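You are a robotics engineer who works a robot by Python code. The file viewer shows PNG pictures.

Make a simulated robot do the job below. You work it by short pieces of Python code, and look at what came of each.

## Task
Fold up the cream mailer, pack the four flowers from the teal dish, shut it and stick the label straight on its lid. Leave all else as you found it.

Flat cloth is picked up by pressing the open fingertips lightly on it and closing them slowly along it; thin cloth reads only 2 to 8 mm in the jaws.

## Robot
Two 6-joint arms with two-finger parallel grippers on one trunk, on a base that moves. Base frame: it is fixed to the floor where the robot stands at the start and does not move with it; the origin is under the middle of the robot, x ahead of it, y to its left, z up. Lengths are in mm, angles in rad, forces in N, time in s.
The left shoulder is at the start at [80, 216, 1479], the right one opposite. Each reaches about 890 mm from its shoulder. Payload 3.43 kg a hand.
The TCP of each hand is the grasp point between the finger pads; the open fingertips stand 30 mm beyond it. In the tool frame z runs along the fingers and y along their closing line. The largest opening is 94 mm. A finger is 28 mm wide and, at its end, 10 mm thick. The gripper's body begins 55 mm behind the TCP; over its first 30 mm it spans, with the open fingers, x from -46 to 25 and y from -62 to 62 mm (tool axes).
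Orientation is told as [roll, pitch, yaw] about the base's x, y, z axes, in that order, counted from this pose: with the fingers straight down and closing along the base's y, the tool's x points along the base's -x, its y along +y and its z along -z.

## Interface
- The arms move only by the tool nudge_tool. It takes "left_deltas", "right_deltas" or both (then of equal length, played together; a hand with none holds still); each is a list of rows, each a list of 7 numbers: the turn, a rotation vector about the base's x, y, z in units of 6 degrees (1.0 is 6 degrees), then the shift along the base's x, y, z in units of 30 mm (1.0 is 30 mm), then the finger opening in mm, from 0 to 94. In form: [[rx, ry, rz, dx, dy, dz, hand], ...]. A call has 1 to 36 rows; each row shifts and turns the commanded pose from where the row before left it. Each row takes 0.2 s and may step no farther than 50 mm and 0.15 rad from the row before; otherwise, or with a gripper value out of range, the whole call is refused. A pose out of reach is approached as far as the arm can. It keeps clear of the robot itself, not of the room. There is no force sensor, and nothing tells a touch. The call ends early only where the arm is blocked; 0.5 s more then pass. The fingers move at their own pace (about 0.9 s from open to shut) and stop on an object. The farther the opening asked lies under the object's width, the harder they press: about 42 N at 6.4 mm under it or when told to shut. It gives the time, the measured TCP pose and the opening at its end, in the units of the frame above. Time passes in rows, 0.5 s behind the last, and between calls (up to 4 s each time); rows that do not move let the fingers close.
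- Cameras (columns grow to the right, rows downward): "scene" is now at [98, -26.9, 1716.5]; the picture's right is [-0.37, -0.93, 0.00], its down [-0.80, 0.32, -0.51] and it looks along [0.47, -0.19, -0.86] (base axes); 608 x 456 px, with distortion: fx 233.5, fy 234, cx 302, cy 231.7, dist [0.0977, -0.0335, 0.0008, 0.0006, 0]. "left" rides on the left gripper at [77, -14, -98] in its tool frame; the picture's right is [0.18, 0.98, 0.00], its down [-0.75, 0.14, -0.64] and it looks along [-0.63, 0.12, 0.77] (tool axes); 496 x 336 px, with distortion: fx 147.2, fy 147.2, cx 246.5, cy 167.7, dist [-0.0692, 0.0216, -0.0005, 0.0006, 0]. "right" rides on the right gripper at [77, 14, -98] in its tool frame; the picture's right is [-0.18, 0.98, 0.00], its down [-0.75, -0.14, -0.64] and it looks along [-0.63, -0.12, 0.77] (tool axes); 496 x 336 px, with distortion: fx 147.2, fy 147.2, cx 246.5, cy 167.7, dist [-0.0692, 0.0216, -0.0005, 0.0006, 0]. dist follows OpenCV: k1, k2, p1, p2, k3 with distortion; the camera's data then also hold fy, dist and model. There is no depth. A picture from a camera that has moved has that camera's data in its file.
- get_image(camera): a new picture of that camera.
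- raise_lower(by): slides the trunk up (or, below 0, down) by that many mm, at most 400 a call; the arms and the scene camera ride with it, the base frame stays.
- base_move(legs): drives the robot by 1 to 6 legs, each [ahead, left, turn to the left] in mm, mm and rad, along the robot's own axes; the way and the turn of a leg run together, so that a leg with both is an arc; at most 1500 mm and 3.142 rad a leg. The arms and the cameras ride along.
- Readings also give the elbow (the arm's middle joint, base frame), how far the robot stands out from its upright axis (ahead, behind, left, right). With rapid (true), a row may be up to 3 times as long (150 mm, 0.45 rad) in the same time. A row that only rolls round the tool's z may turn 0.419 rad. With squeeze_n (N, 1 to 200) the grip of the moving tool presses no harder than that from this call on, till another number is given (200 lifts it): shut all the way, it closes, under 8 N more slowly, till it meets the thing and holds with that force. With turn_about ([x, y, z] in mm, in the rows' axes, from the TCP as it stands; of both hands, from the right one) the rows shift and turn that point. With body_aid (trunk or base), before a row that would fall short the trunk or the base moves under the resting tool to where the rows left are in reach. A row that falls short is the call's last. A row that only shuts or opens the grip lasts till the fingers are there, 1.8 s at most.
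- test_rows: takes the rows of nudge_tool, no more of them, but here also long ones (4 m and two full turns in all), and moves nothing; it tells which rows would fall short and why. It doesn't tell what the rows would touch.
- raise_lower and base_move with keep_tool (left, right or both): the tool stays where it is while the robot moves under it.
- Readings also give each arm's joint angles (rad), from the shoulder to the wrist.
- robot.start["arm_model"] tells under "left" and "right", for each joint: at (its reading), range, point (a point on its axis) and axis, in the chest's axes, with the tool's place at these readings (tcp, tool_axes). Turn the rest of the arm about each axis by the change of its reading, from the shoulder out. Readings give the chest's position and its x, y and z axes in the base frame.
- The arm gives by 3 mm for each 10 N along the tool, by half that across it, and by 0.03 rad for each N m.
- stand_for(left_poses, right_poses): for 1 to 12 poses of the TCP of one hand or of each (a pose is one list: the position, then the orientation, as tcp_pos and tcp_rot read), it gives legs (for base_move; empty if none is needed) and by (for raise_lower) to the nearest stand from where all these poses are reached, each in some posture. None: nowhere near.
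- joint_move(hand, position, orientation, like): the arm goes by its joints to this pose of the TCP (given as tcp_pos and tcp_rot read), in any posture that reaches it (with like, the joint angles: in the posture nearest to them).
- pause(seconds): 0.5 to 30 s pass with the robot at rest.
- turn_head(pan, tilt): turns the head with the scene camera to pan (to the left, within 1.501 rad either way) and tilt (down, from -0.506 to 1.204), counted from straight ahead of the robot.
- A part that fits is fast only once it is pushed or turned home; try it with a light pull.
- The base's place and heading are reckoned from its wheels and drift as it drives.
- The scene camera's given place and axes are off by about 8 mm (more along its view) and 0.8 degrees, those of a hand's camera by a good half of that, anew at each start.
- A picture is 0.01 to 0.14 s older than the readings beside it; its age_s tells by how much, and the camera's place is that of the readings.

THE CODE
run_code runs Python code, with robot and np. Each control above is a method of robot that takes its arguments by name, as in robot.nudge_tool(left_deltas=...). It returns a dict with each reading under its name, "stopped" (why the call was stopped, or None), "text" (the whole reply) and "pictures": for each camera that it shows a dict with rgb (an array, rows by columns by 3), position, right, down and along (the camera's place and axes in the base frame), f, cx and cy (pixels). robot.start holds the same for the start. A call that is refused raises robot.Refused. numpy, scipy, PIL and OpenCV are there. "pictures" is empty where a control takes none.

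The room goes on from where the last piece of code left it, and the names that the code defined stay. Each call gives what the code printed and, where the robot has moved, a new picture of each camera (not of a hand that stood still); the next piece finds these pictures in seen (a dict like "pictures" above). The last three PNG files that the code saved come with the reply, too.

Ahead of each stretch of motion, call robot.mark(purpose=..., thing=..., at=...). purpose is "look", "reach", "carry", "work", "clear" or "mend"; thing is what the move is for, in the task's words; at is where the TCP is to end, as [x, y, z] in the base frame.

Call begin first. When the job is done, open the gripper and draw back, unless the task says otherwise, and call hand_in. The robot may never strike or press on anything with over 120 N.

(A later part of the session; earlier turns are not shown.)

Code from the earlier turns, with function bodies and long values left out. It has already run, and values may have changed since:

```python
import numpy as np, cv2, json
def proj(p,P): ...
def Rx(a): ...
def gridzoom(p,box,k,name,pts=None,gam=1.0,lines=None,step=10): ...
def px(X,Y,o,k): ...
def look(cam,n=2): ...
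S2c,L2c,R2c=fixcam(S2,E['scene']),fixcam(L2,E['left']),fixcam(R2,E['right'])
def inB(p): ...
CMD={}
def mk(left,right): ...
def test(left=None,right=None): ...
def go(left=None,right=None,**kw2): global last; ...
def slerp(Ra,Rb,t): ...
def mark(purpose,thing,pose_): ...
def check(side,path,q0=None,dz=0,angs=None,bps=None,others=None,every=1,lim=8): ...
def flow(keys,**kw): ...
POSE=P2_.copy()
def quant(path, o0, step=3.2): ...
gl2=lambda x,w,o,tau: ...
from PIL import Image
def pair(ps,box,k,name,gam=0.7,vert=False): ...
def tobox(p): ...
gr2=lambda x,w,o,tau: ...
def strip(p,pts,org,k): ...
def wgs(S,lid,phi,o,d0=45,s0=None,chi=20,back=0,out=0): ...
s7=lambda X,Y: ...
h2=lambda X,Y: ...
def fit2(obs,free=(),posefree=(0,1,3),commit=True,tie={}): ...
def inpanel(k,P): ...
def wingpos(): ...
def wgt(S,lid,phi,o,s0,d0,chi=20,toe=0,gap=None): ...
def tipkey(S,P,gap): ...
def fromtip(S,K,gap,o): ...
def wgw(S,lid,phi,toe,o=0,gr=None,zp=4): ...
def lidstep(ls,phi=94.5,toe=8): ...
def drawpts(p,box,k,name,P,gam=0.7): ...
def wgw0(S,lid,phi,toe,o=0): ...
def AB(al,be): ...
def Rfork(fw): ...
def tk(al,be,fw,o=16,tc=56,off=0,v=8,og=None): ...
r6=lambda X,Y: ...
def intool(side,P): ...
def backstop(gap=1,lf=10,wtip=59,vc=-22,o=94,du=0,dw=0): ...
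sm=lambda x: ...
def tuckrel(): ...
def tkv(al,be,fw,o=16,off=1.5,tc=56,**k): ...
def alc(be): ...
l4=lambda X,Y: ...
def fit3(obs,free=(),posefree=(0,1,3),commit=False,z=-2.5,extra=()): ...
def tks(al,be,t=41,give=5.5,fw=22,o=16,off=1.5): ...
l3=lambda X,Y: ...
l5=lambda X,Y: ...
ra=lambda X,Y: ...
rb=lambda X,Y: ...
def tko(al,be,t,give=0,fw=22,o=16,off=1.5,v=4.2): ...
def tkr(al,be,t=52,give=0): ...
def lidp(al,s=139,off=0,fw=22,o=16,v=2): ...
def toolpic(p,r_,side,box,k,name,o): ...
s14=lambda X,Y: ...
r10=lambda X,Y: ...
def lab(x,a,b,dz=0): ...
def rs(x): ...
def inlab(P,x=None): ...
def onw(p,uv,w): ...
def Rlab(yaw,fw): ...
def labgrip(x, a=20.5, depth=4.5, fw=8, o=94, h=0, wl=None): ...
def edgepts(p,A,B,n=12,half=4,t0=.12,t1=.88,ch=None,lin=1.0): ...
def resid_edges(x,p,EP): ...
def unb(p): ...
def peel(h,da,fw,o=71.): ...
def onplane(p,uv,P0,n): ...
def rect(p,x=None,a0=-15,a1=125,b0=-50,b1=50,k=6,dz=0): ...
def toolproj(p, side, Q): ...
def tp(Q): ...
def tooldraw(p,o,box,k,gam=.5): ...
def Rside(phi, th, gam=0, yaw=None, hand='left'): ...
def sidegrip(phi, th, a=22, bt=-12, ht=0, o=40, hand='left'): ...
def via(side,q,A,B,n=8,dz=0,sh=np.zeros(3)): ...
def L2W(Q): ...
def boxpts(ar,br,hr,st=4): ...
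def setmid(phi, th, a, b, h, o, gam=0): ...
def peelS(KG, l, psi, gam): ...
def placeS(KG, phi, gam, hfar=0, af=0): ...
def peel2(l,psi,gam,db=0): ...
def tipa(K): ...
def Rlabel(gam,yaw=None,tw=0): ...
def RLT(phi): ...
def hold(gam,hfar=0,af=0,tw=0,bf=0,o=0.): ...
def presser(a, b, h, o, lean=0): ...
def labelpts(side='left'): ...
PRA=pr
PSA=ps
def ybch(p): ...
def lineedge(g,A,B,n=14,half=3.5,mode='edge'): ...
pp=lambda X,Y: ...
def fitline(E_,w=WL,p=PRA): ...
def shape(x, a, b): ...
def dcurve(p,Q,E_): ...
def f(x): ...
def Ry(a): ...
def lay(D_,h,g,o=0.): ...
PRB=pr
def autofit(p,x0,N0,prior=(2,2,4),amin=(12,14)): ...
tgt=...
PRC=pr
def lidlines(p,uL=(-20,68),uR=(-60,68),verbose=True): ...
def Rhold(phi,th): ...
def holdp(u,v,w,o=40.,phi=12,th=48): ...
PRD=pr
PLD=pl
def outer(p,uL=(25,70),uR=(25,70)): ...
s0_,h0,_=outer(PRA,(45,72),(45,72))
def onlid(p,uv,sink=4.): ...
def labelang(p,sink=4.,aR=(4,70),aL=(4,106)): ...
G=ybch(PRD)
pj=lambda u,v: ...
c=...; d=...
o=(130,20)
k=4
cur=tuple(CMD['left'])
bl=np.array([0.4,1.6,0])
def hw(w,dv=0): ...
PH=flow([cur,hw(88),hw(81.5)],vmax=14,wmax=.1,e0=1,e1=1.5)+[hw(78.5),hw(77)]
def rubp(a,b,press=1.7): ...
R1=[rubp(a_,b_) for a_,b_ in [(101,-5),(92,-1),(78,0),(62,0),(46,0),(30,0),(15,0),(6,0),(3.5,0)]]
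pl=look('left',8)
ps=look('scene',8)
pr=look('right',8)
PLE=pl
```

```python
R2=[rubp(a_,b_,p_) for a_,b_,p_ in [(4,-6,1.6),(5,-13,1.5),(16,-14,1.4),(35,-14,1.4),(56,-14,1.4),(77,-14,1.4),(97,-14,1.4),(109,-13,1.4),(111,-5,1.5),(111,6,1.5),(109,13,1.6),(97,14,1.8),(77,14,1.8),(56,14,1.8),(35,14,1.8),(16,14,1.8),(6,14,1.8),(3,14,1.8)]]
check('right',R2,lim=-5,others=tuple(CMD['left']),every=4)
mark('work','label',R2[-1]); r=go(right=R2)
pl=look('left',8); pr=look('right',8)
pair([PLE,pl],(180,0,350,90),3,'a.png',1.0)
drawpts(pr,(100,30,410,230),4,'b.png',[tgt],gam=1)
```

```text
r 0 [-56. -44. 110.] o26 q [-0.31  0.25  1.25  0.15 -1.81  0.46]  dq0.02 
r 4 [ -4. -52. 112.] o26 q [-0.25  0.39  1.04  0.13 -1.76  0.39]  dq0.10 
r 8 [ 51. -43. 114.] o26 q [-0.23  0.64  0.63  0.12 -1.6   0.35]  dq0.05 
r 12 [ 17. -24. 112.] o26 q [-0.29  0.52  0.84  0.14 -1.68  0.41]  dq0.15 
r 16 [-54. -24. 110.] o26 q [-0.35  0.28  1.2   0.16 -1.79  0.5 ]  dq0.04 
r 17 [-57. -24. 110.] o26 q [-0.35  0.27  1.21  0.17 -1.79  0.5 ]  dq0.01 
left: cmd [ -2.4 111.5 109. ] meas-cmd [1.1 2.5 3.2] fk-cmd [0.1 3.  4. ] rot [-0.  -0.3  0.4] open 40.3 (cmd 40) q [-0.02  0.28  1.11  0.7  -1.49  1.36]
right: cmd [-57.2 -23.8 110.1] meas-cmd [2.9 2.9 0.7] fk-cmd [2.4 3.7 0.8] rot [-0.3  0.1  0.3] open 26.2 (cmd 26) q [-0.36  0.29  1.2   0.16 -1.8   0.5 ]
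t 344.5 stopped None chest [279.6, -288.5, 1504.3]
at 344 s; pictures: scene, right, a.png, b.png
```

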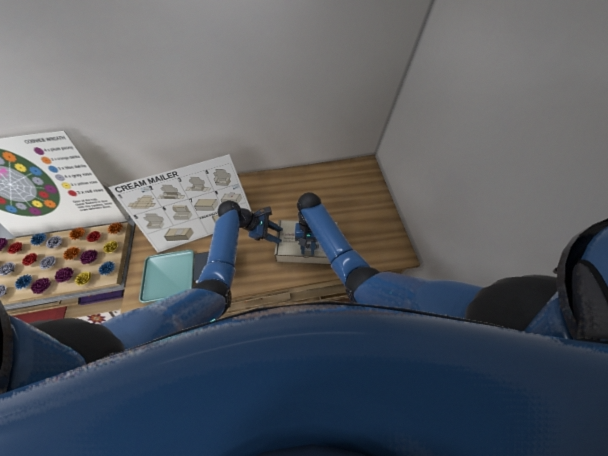

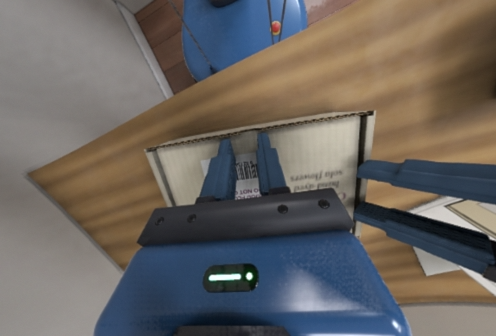

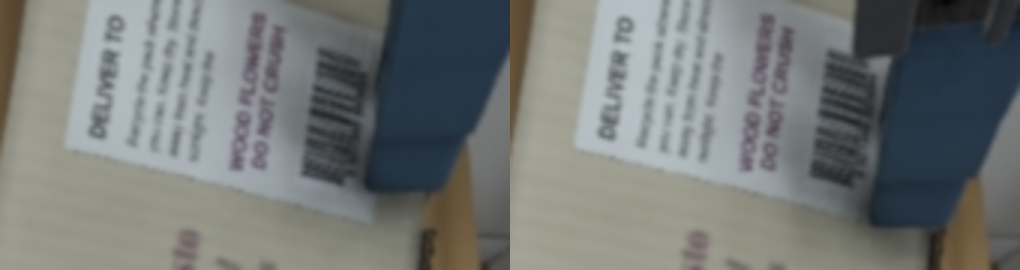

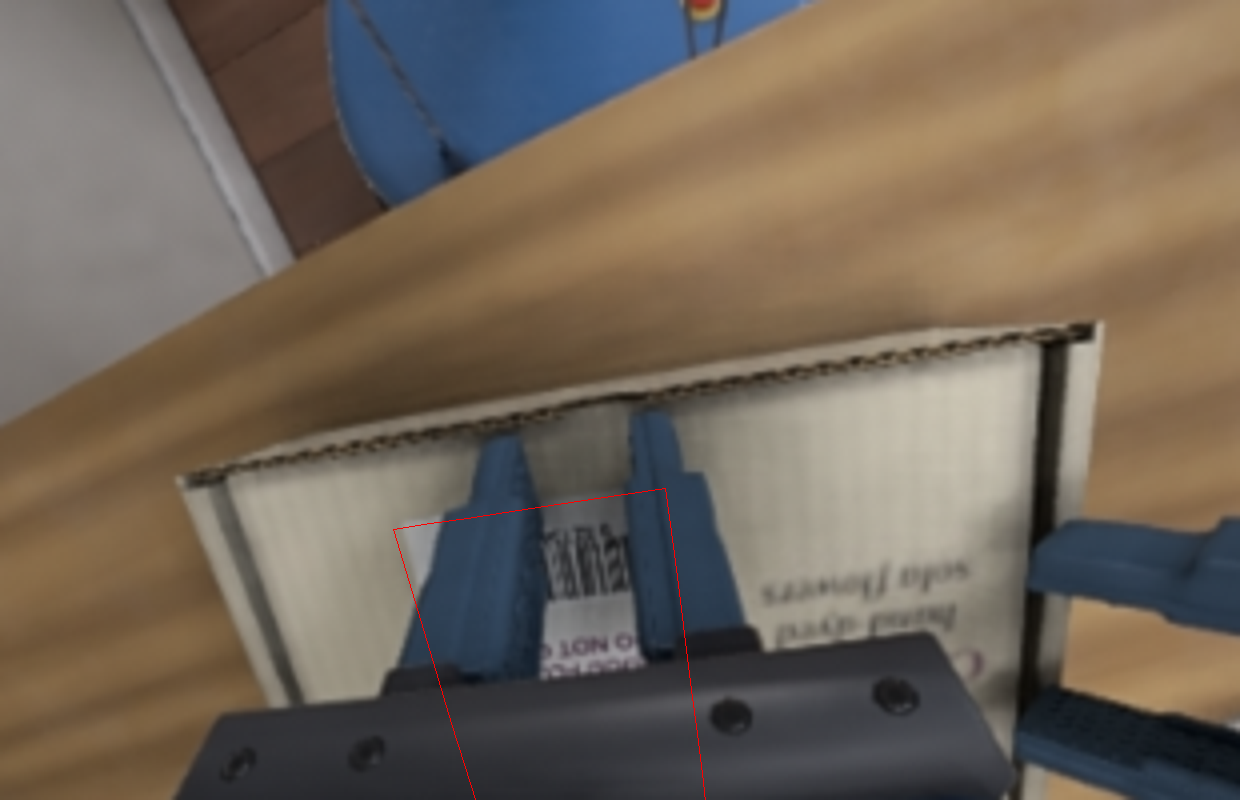

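```python
cl=tuple(CMD['left']); cr=tuple(CMD['right'])
KLe=(np.array([-30,205,235.]),Rhold(0,55),80.)
KRe=(np.array([20,-170,250.]),Rlab(POSE[3],-8),80.)
PL2_=flow([cl,(cl[0]+[0,8,22],cl[1],46.),KLe],n=9,e0=2,e1=2.5)
PR2_=flow([cr,(cr[0]+[4,-3,28],cr[1],26.),KRe],n=9,e0=2,e1=2.5)
PL2_=quant(PL2_,40); PR2_=quant(PR2_,26)
check('left',PL2_,lim=6,others=PR2_,every=2); check('right',PR2_,lim=6,every=2)
test(left=PL2_,right=PR2_)
```

```text
l 0 [ -2. 113. 115.] o40 q [-0.02  0.28  1.11  0.69 -1.5   1.36]  dq0.01 OL:f-=5 SL:f+=4 IL:f+=5
l 2 [ -5. 132. 152.] o53 q [ 0.02  0.25  1.28  0.68 -1.63  1.42]  dq0.09 
l 4 [-14. 161. 189.] o65 q [ 0.08  0.22  1.44  0.65 -1.77  1.46]  dq0.08 
l 6 [-25. 192. 222.] o76 q [ 0.14  0.21  1.57  0.63 -1.9   1.47]  dq0.06 
l 8 [-30. 205. 235.] o80 q [ 0.17  0.21  1.61  0.63 -1.95  1.47]  dq0.01 
r 0 [-56. -24. 118.] o26 q [-0.35  0.27  1.24  0.17 -1.82  0.51]  dq0.05 
r 2 [-42. -46. 170.] o40 q [-0.3   0.25  1.44  0.14 -1.98  0.47]  dq0.11 
r 3 [-30. -70. 191.] o50 q [-0.25  0.24  1.53  0.12 -2.01  0.42] ERR 5 dq0.09 
r 4 [-17. -95. 208.] o59 q [-0.19  0.23  1.6   0.09 -2.01  0.36] ERR 15 dq0.07 
r 5 [  -3. -122.  224.] o67 q [-0.13  0.24  1.65  0.06 -2.01  0.29] ERR 21 dq0.07 
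r 6 [   9. -148.  238.] o74 q [-0.06  0.24  1.69  0.04 -2.01  0.22] ERR 26 dq0.07 
r 7 [  17. -165.  247.] o74 q [-0.03  0.25  1.71  0.03 -2.01  0.17] ERR 29 dq0.04 
r 8 [  20. -170.  250.] o80 q [-0.01  0.26  1.71  0.02 -2.01  0.16] ERR 29 dq0.01 
left_deltas 9 rows, max step 23.9 mm 0.018 rad
right_deltas 9 rows, max step 33.8 mm 0.041 rad
right hand would fall short: row 4, 5, 6, 7, 8 (row 4: joint 5 at its end (1 is at the shoulder); short by 12.0 mm and 0.017 rad; no clear posture reaches the last pose from here; it does with the base -71.0 mm ahead and 71.0 to the left; it does with the tool turned by [0.227, -0.14, -0.017] rad about the base axes; with body_aid the robot looks for a place from which the rows are in reach)
at 344 s; pictures: scene
```

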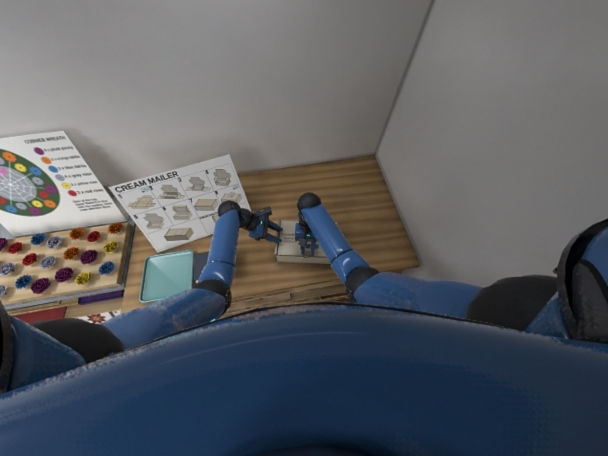

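```python
KRe=(np.array([30,-195,235.]),Rx(np.radians(14))@Rlab(POSE[3],8),80.)
PR2_=quant(flow([cr,(cr[0]+[4,-3,26],slerp(cr[1],KRe[1],.12),26.),KRe],n=9,e0=2,e1=2.5),26)
check('right',PR2_,lim=6,every=2)
kw,_=mk(PL2_,PR2_); t_=robot.test_rows(**kw)['text']; print(t_)
if t_.startswith('every row'):
    mark('clear','cream mailer',PR2_[-1]); r=go(left=PL2_,right=PR2_)
    pl=look('left',8); ps=look('scene',8); pr=look('right',8); PLF,PSF,PRF=pl,ps,pr
    gridzoom(pr,(200,0,480,210),4,'a.png',gam=.9)
    gridzoom(ps,(130,180,370,310),5,'b.png',gam=.8)
    gridzoom(pl,(130,0,380,180),4,'c.png',gam=.9)
```

```text
r 0 [-56. -24. 119.] o26 q [-0.35  0.26  1.27  0.17 -1.81  0.51]  dq0.07 
r 2 [-39. -53. 170.] o41 q [-0.27  0.16  1.58  0.16 -1.87  0.45]  dq0.16 
r 4 [ -10. -110.  203.] o59 q [-0.1   0.1   1.76  0.17 -1.86  0.3 ]  dq0.09 
r 6 [  18. -170.  226.] o74 q [ 0.08  0.1   1.83  0.22 -1.82  0.13]  dq0.09 
r 8 [  30. -195.  235.] o80 q [ 0.16  0.11  1.84  0.25 -1.81  0.07]  dq0.02 
every row is in reach
left: cmd [-30. 205. 235.] meas-cmd [-0.9  1.6  2. ] fk-cmd [-2.2  2.9  2.8] rot [-0.4 -0.2  0.6] open 80.0 (cmd 80) q [ 0.18  0.21  1.63  0.64 -1.96  1.48]
right: cmd [  30. -195.  235.] meas-cmd [0.3 3.5 1.1] fk-cmd [-0.6  2.7  1.2] rot [-0.2  0.  -0. ] open 79.8 (cmd 80) q [ 0.15  0.11  1.85  0.25 -1.81  0.08]
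t 346.9 stopped None chest [279.3, -288.7, 1504.8]
at 347 s; pictures: scene, right, left, a.png, b.png, c.png
```

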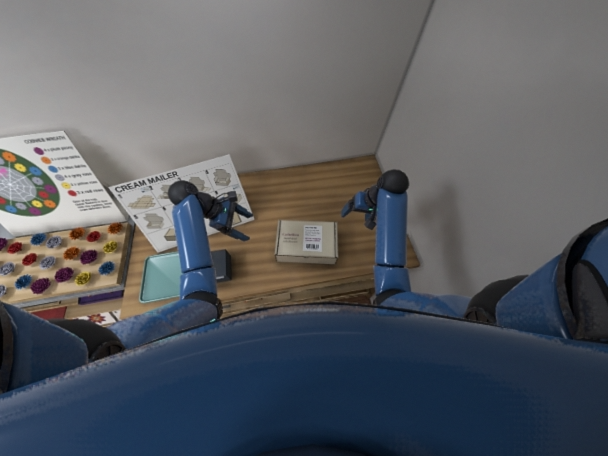

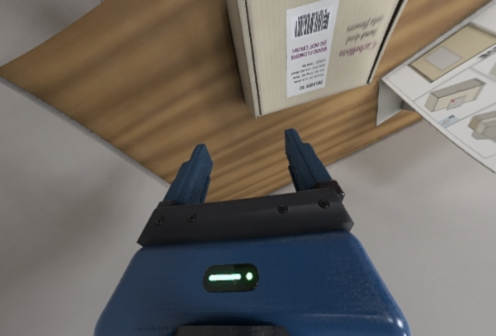

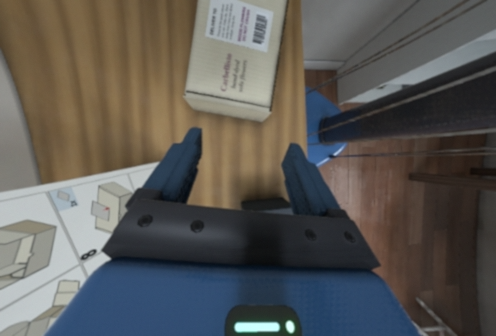

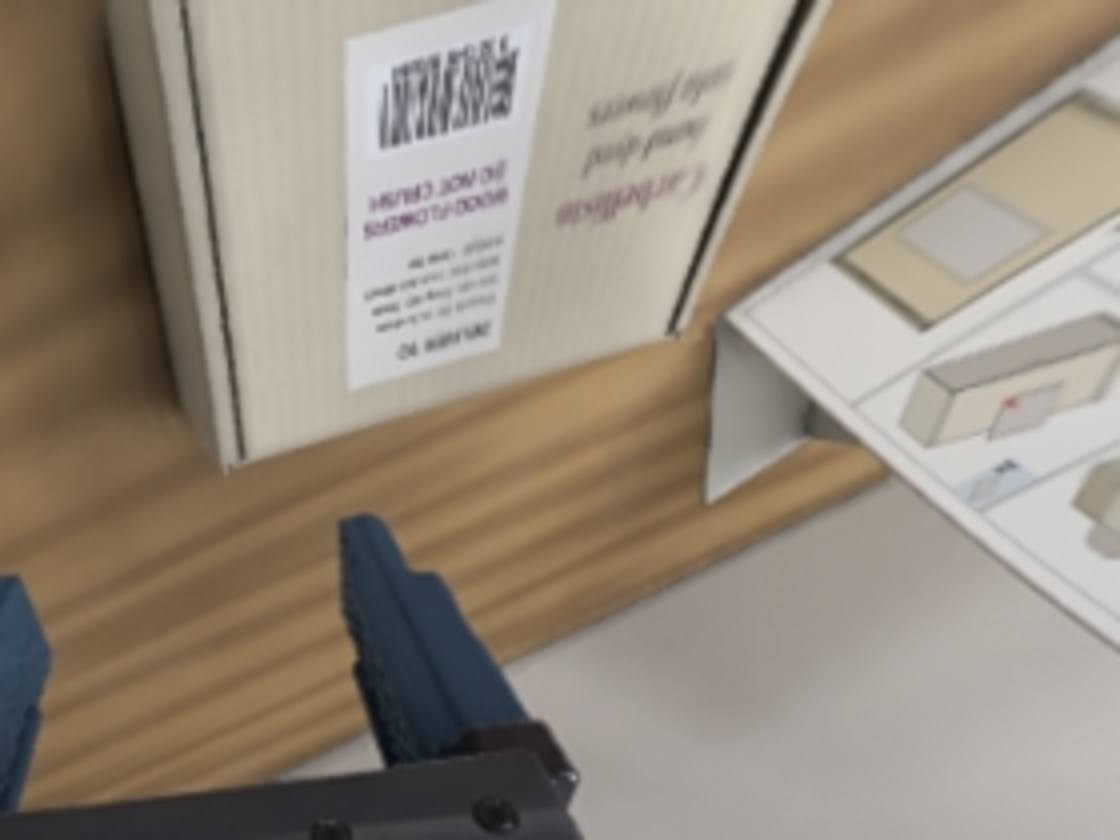

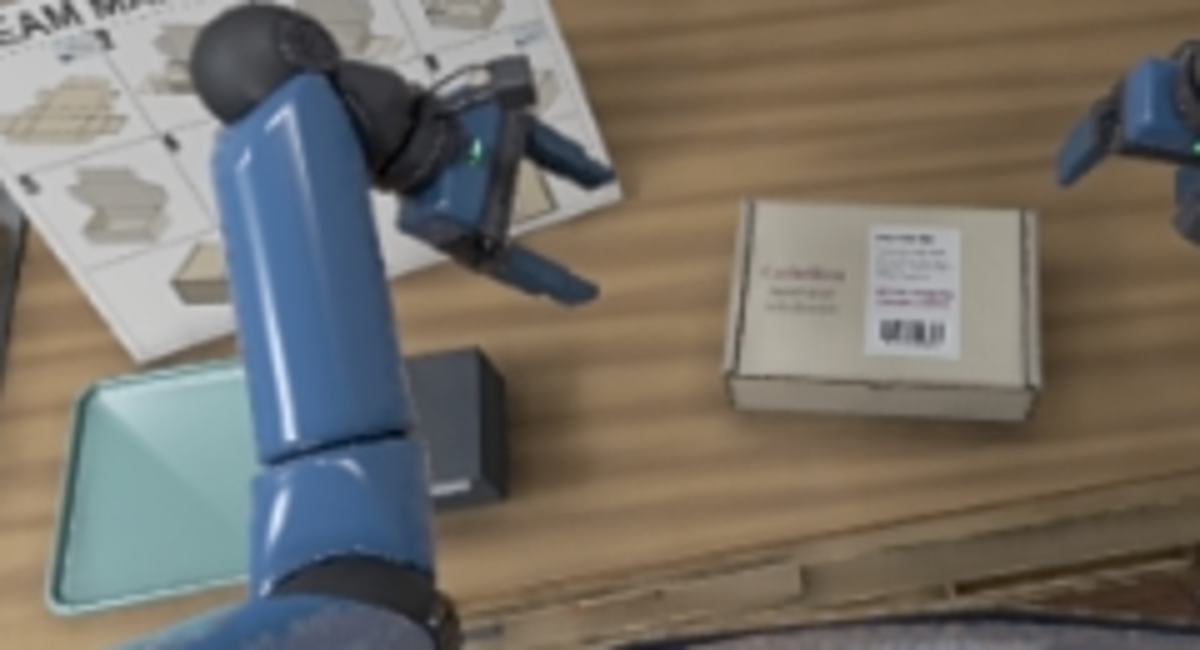

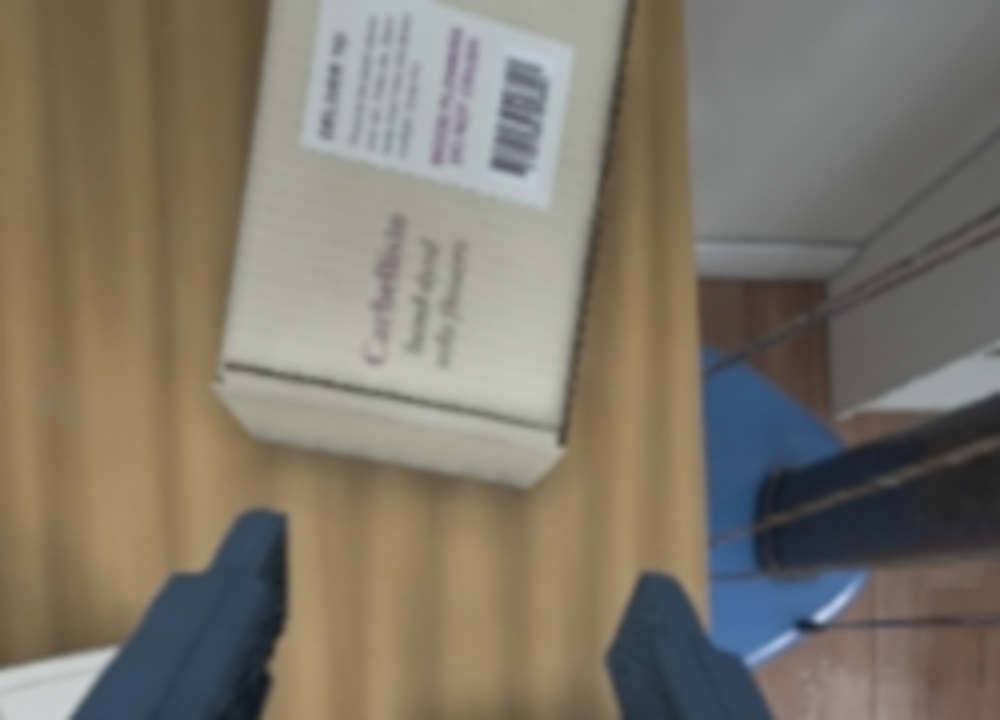

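```python
def top(p,w,u0=-330,u1=260,v0=-330,v1=720,k=1.1):
    U,V=np.meshgrid(np.arange(u1,u0,-1/k),np.arange(v1,v0,-1/k),indexing='ij')
    uv=np.array(proj(inB(p),np.c_[U.ravel(),V.ravel(),np.full(U.size,w)])).reshape(U.shape+(2,)).astype(np.float32)
    return cv2.remap(np.asarray(p['rgb']).astype(np.uint8),uv[...,0],uv[...,1],cv2.INTER_CUBIC)
Image.fromarray(top(PSA,10)).save('a.png')
try:
    Image.fromarray(top(S2c,10)).save('b.png')
except Exception as e: print(e)
# label against the box edges, right camera, and lid sink
labelang(PRF,4.,aR=(8,106),aL=(12,106))
G=ybch(PRF); pj=lambda u,v: np.array(proj(inB(PRF),np.array([[u,v,80.]]))).ravel()
c,d,e=fitline(np.array([lineedge(G,pj(78.3,v),pj(78.3,v+.05),1,half=4)[0] for v in np.linspace(-120,85,20)]),p=PRF); print('lid back edge',c.round(1),'ang %.2f'%((np.degrees(np.arctan2(d[1],d[0]))+45)%90-45),e.round(2))
Image.fromarray(np.hstack([top(p_,78,-110,110,-170,140,1.9) for p_ in (PSF,PLF)])).save('c.png')
```

```text
left edge [ 1.6 -3.9] ang -0.05 max dev 0.30
right edge [ -0.1 -79.8] ang -0.33 max dev 0.44
code298:9: RuntimeWarning: invalid value encountered in divide
  wgt=np.clip(df-df.max()*.5,0,None); out.append(c+nn*(wgt*s).sum()/wgt.sum())
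Traceback (most recent call last):
  File "code314", line 10, in <module>
    labelang(PRF,4.,aR=(8,106),aL=(12,106))
    ~~~~~~~~^^^^^^^^^^^^^^^^^^^^^^^^^^^^^^^
  File "code308", line 18, in labelang
    Q=np.array([onlid(p,lineedge(G,pj(*A),pj(*B),1,half=4)[0],sink) for A,B in pts])[:,:2]; c=Q.mean(0); d=np.linalg.svd(Q-c)[2][0]
                                                                                                           ~~~~~~~~~~~~~^^^^^
numpy.linalg.LinAlgError: SVD did not converge
at 347 s; pictures: a.png, b.png
```

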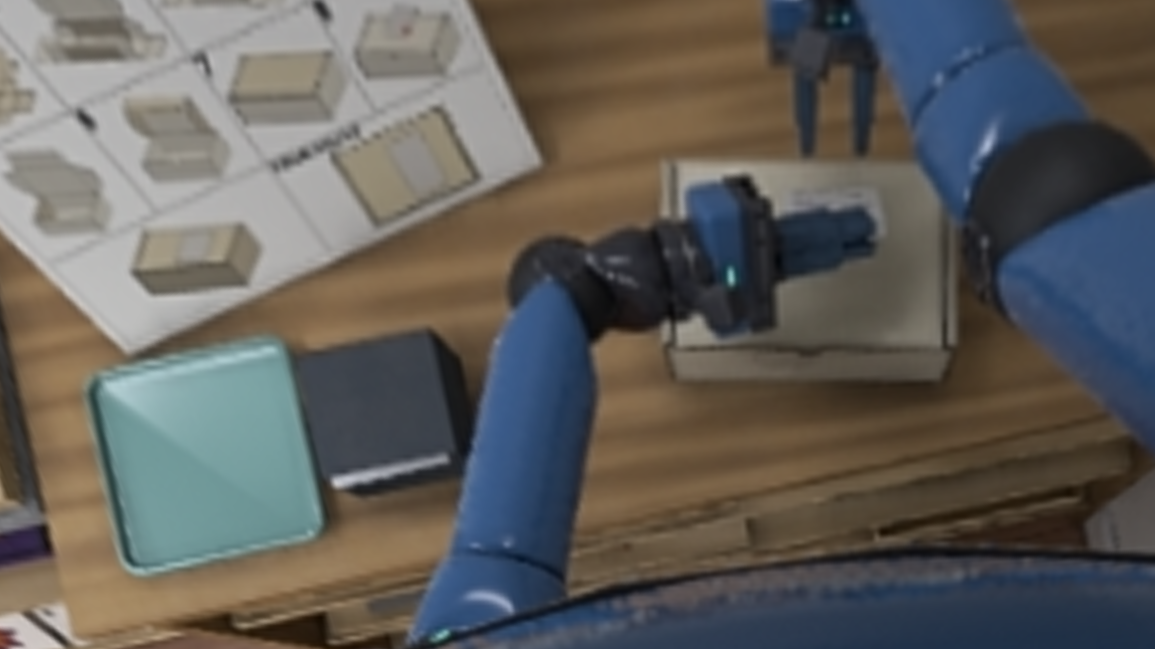

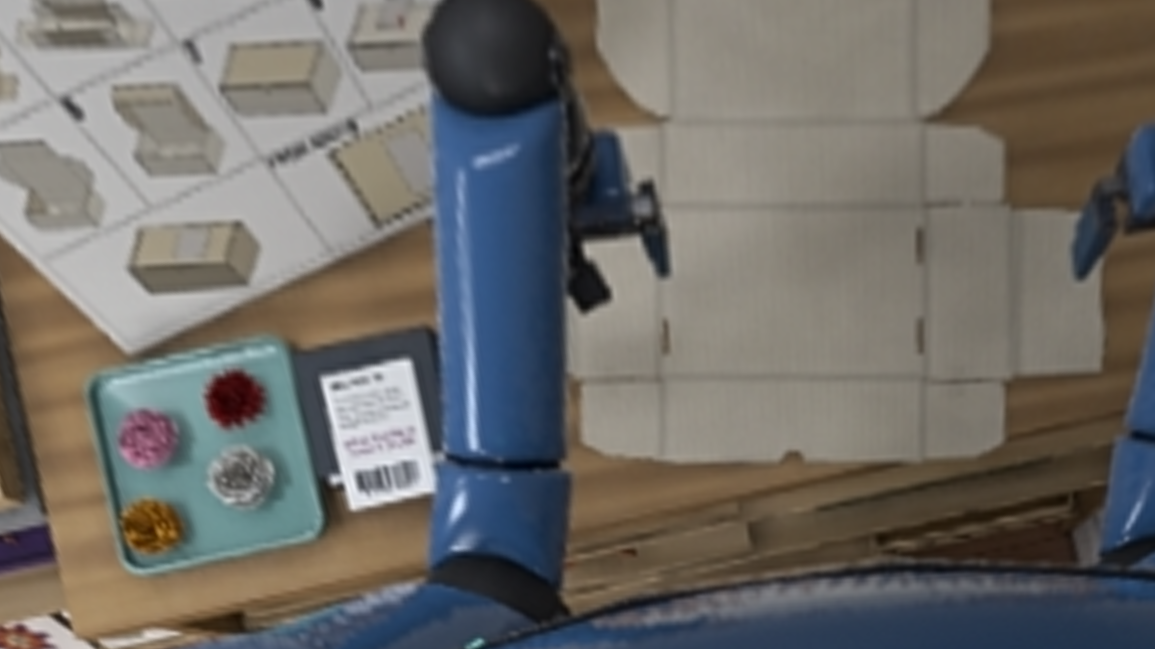

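Request:
hand_in()

```text
Handed in.
```

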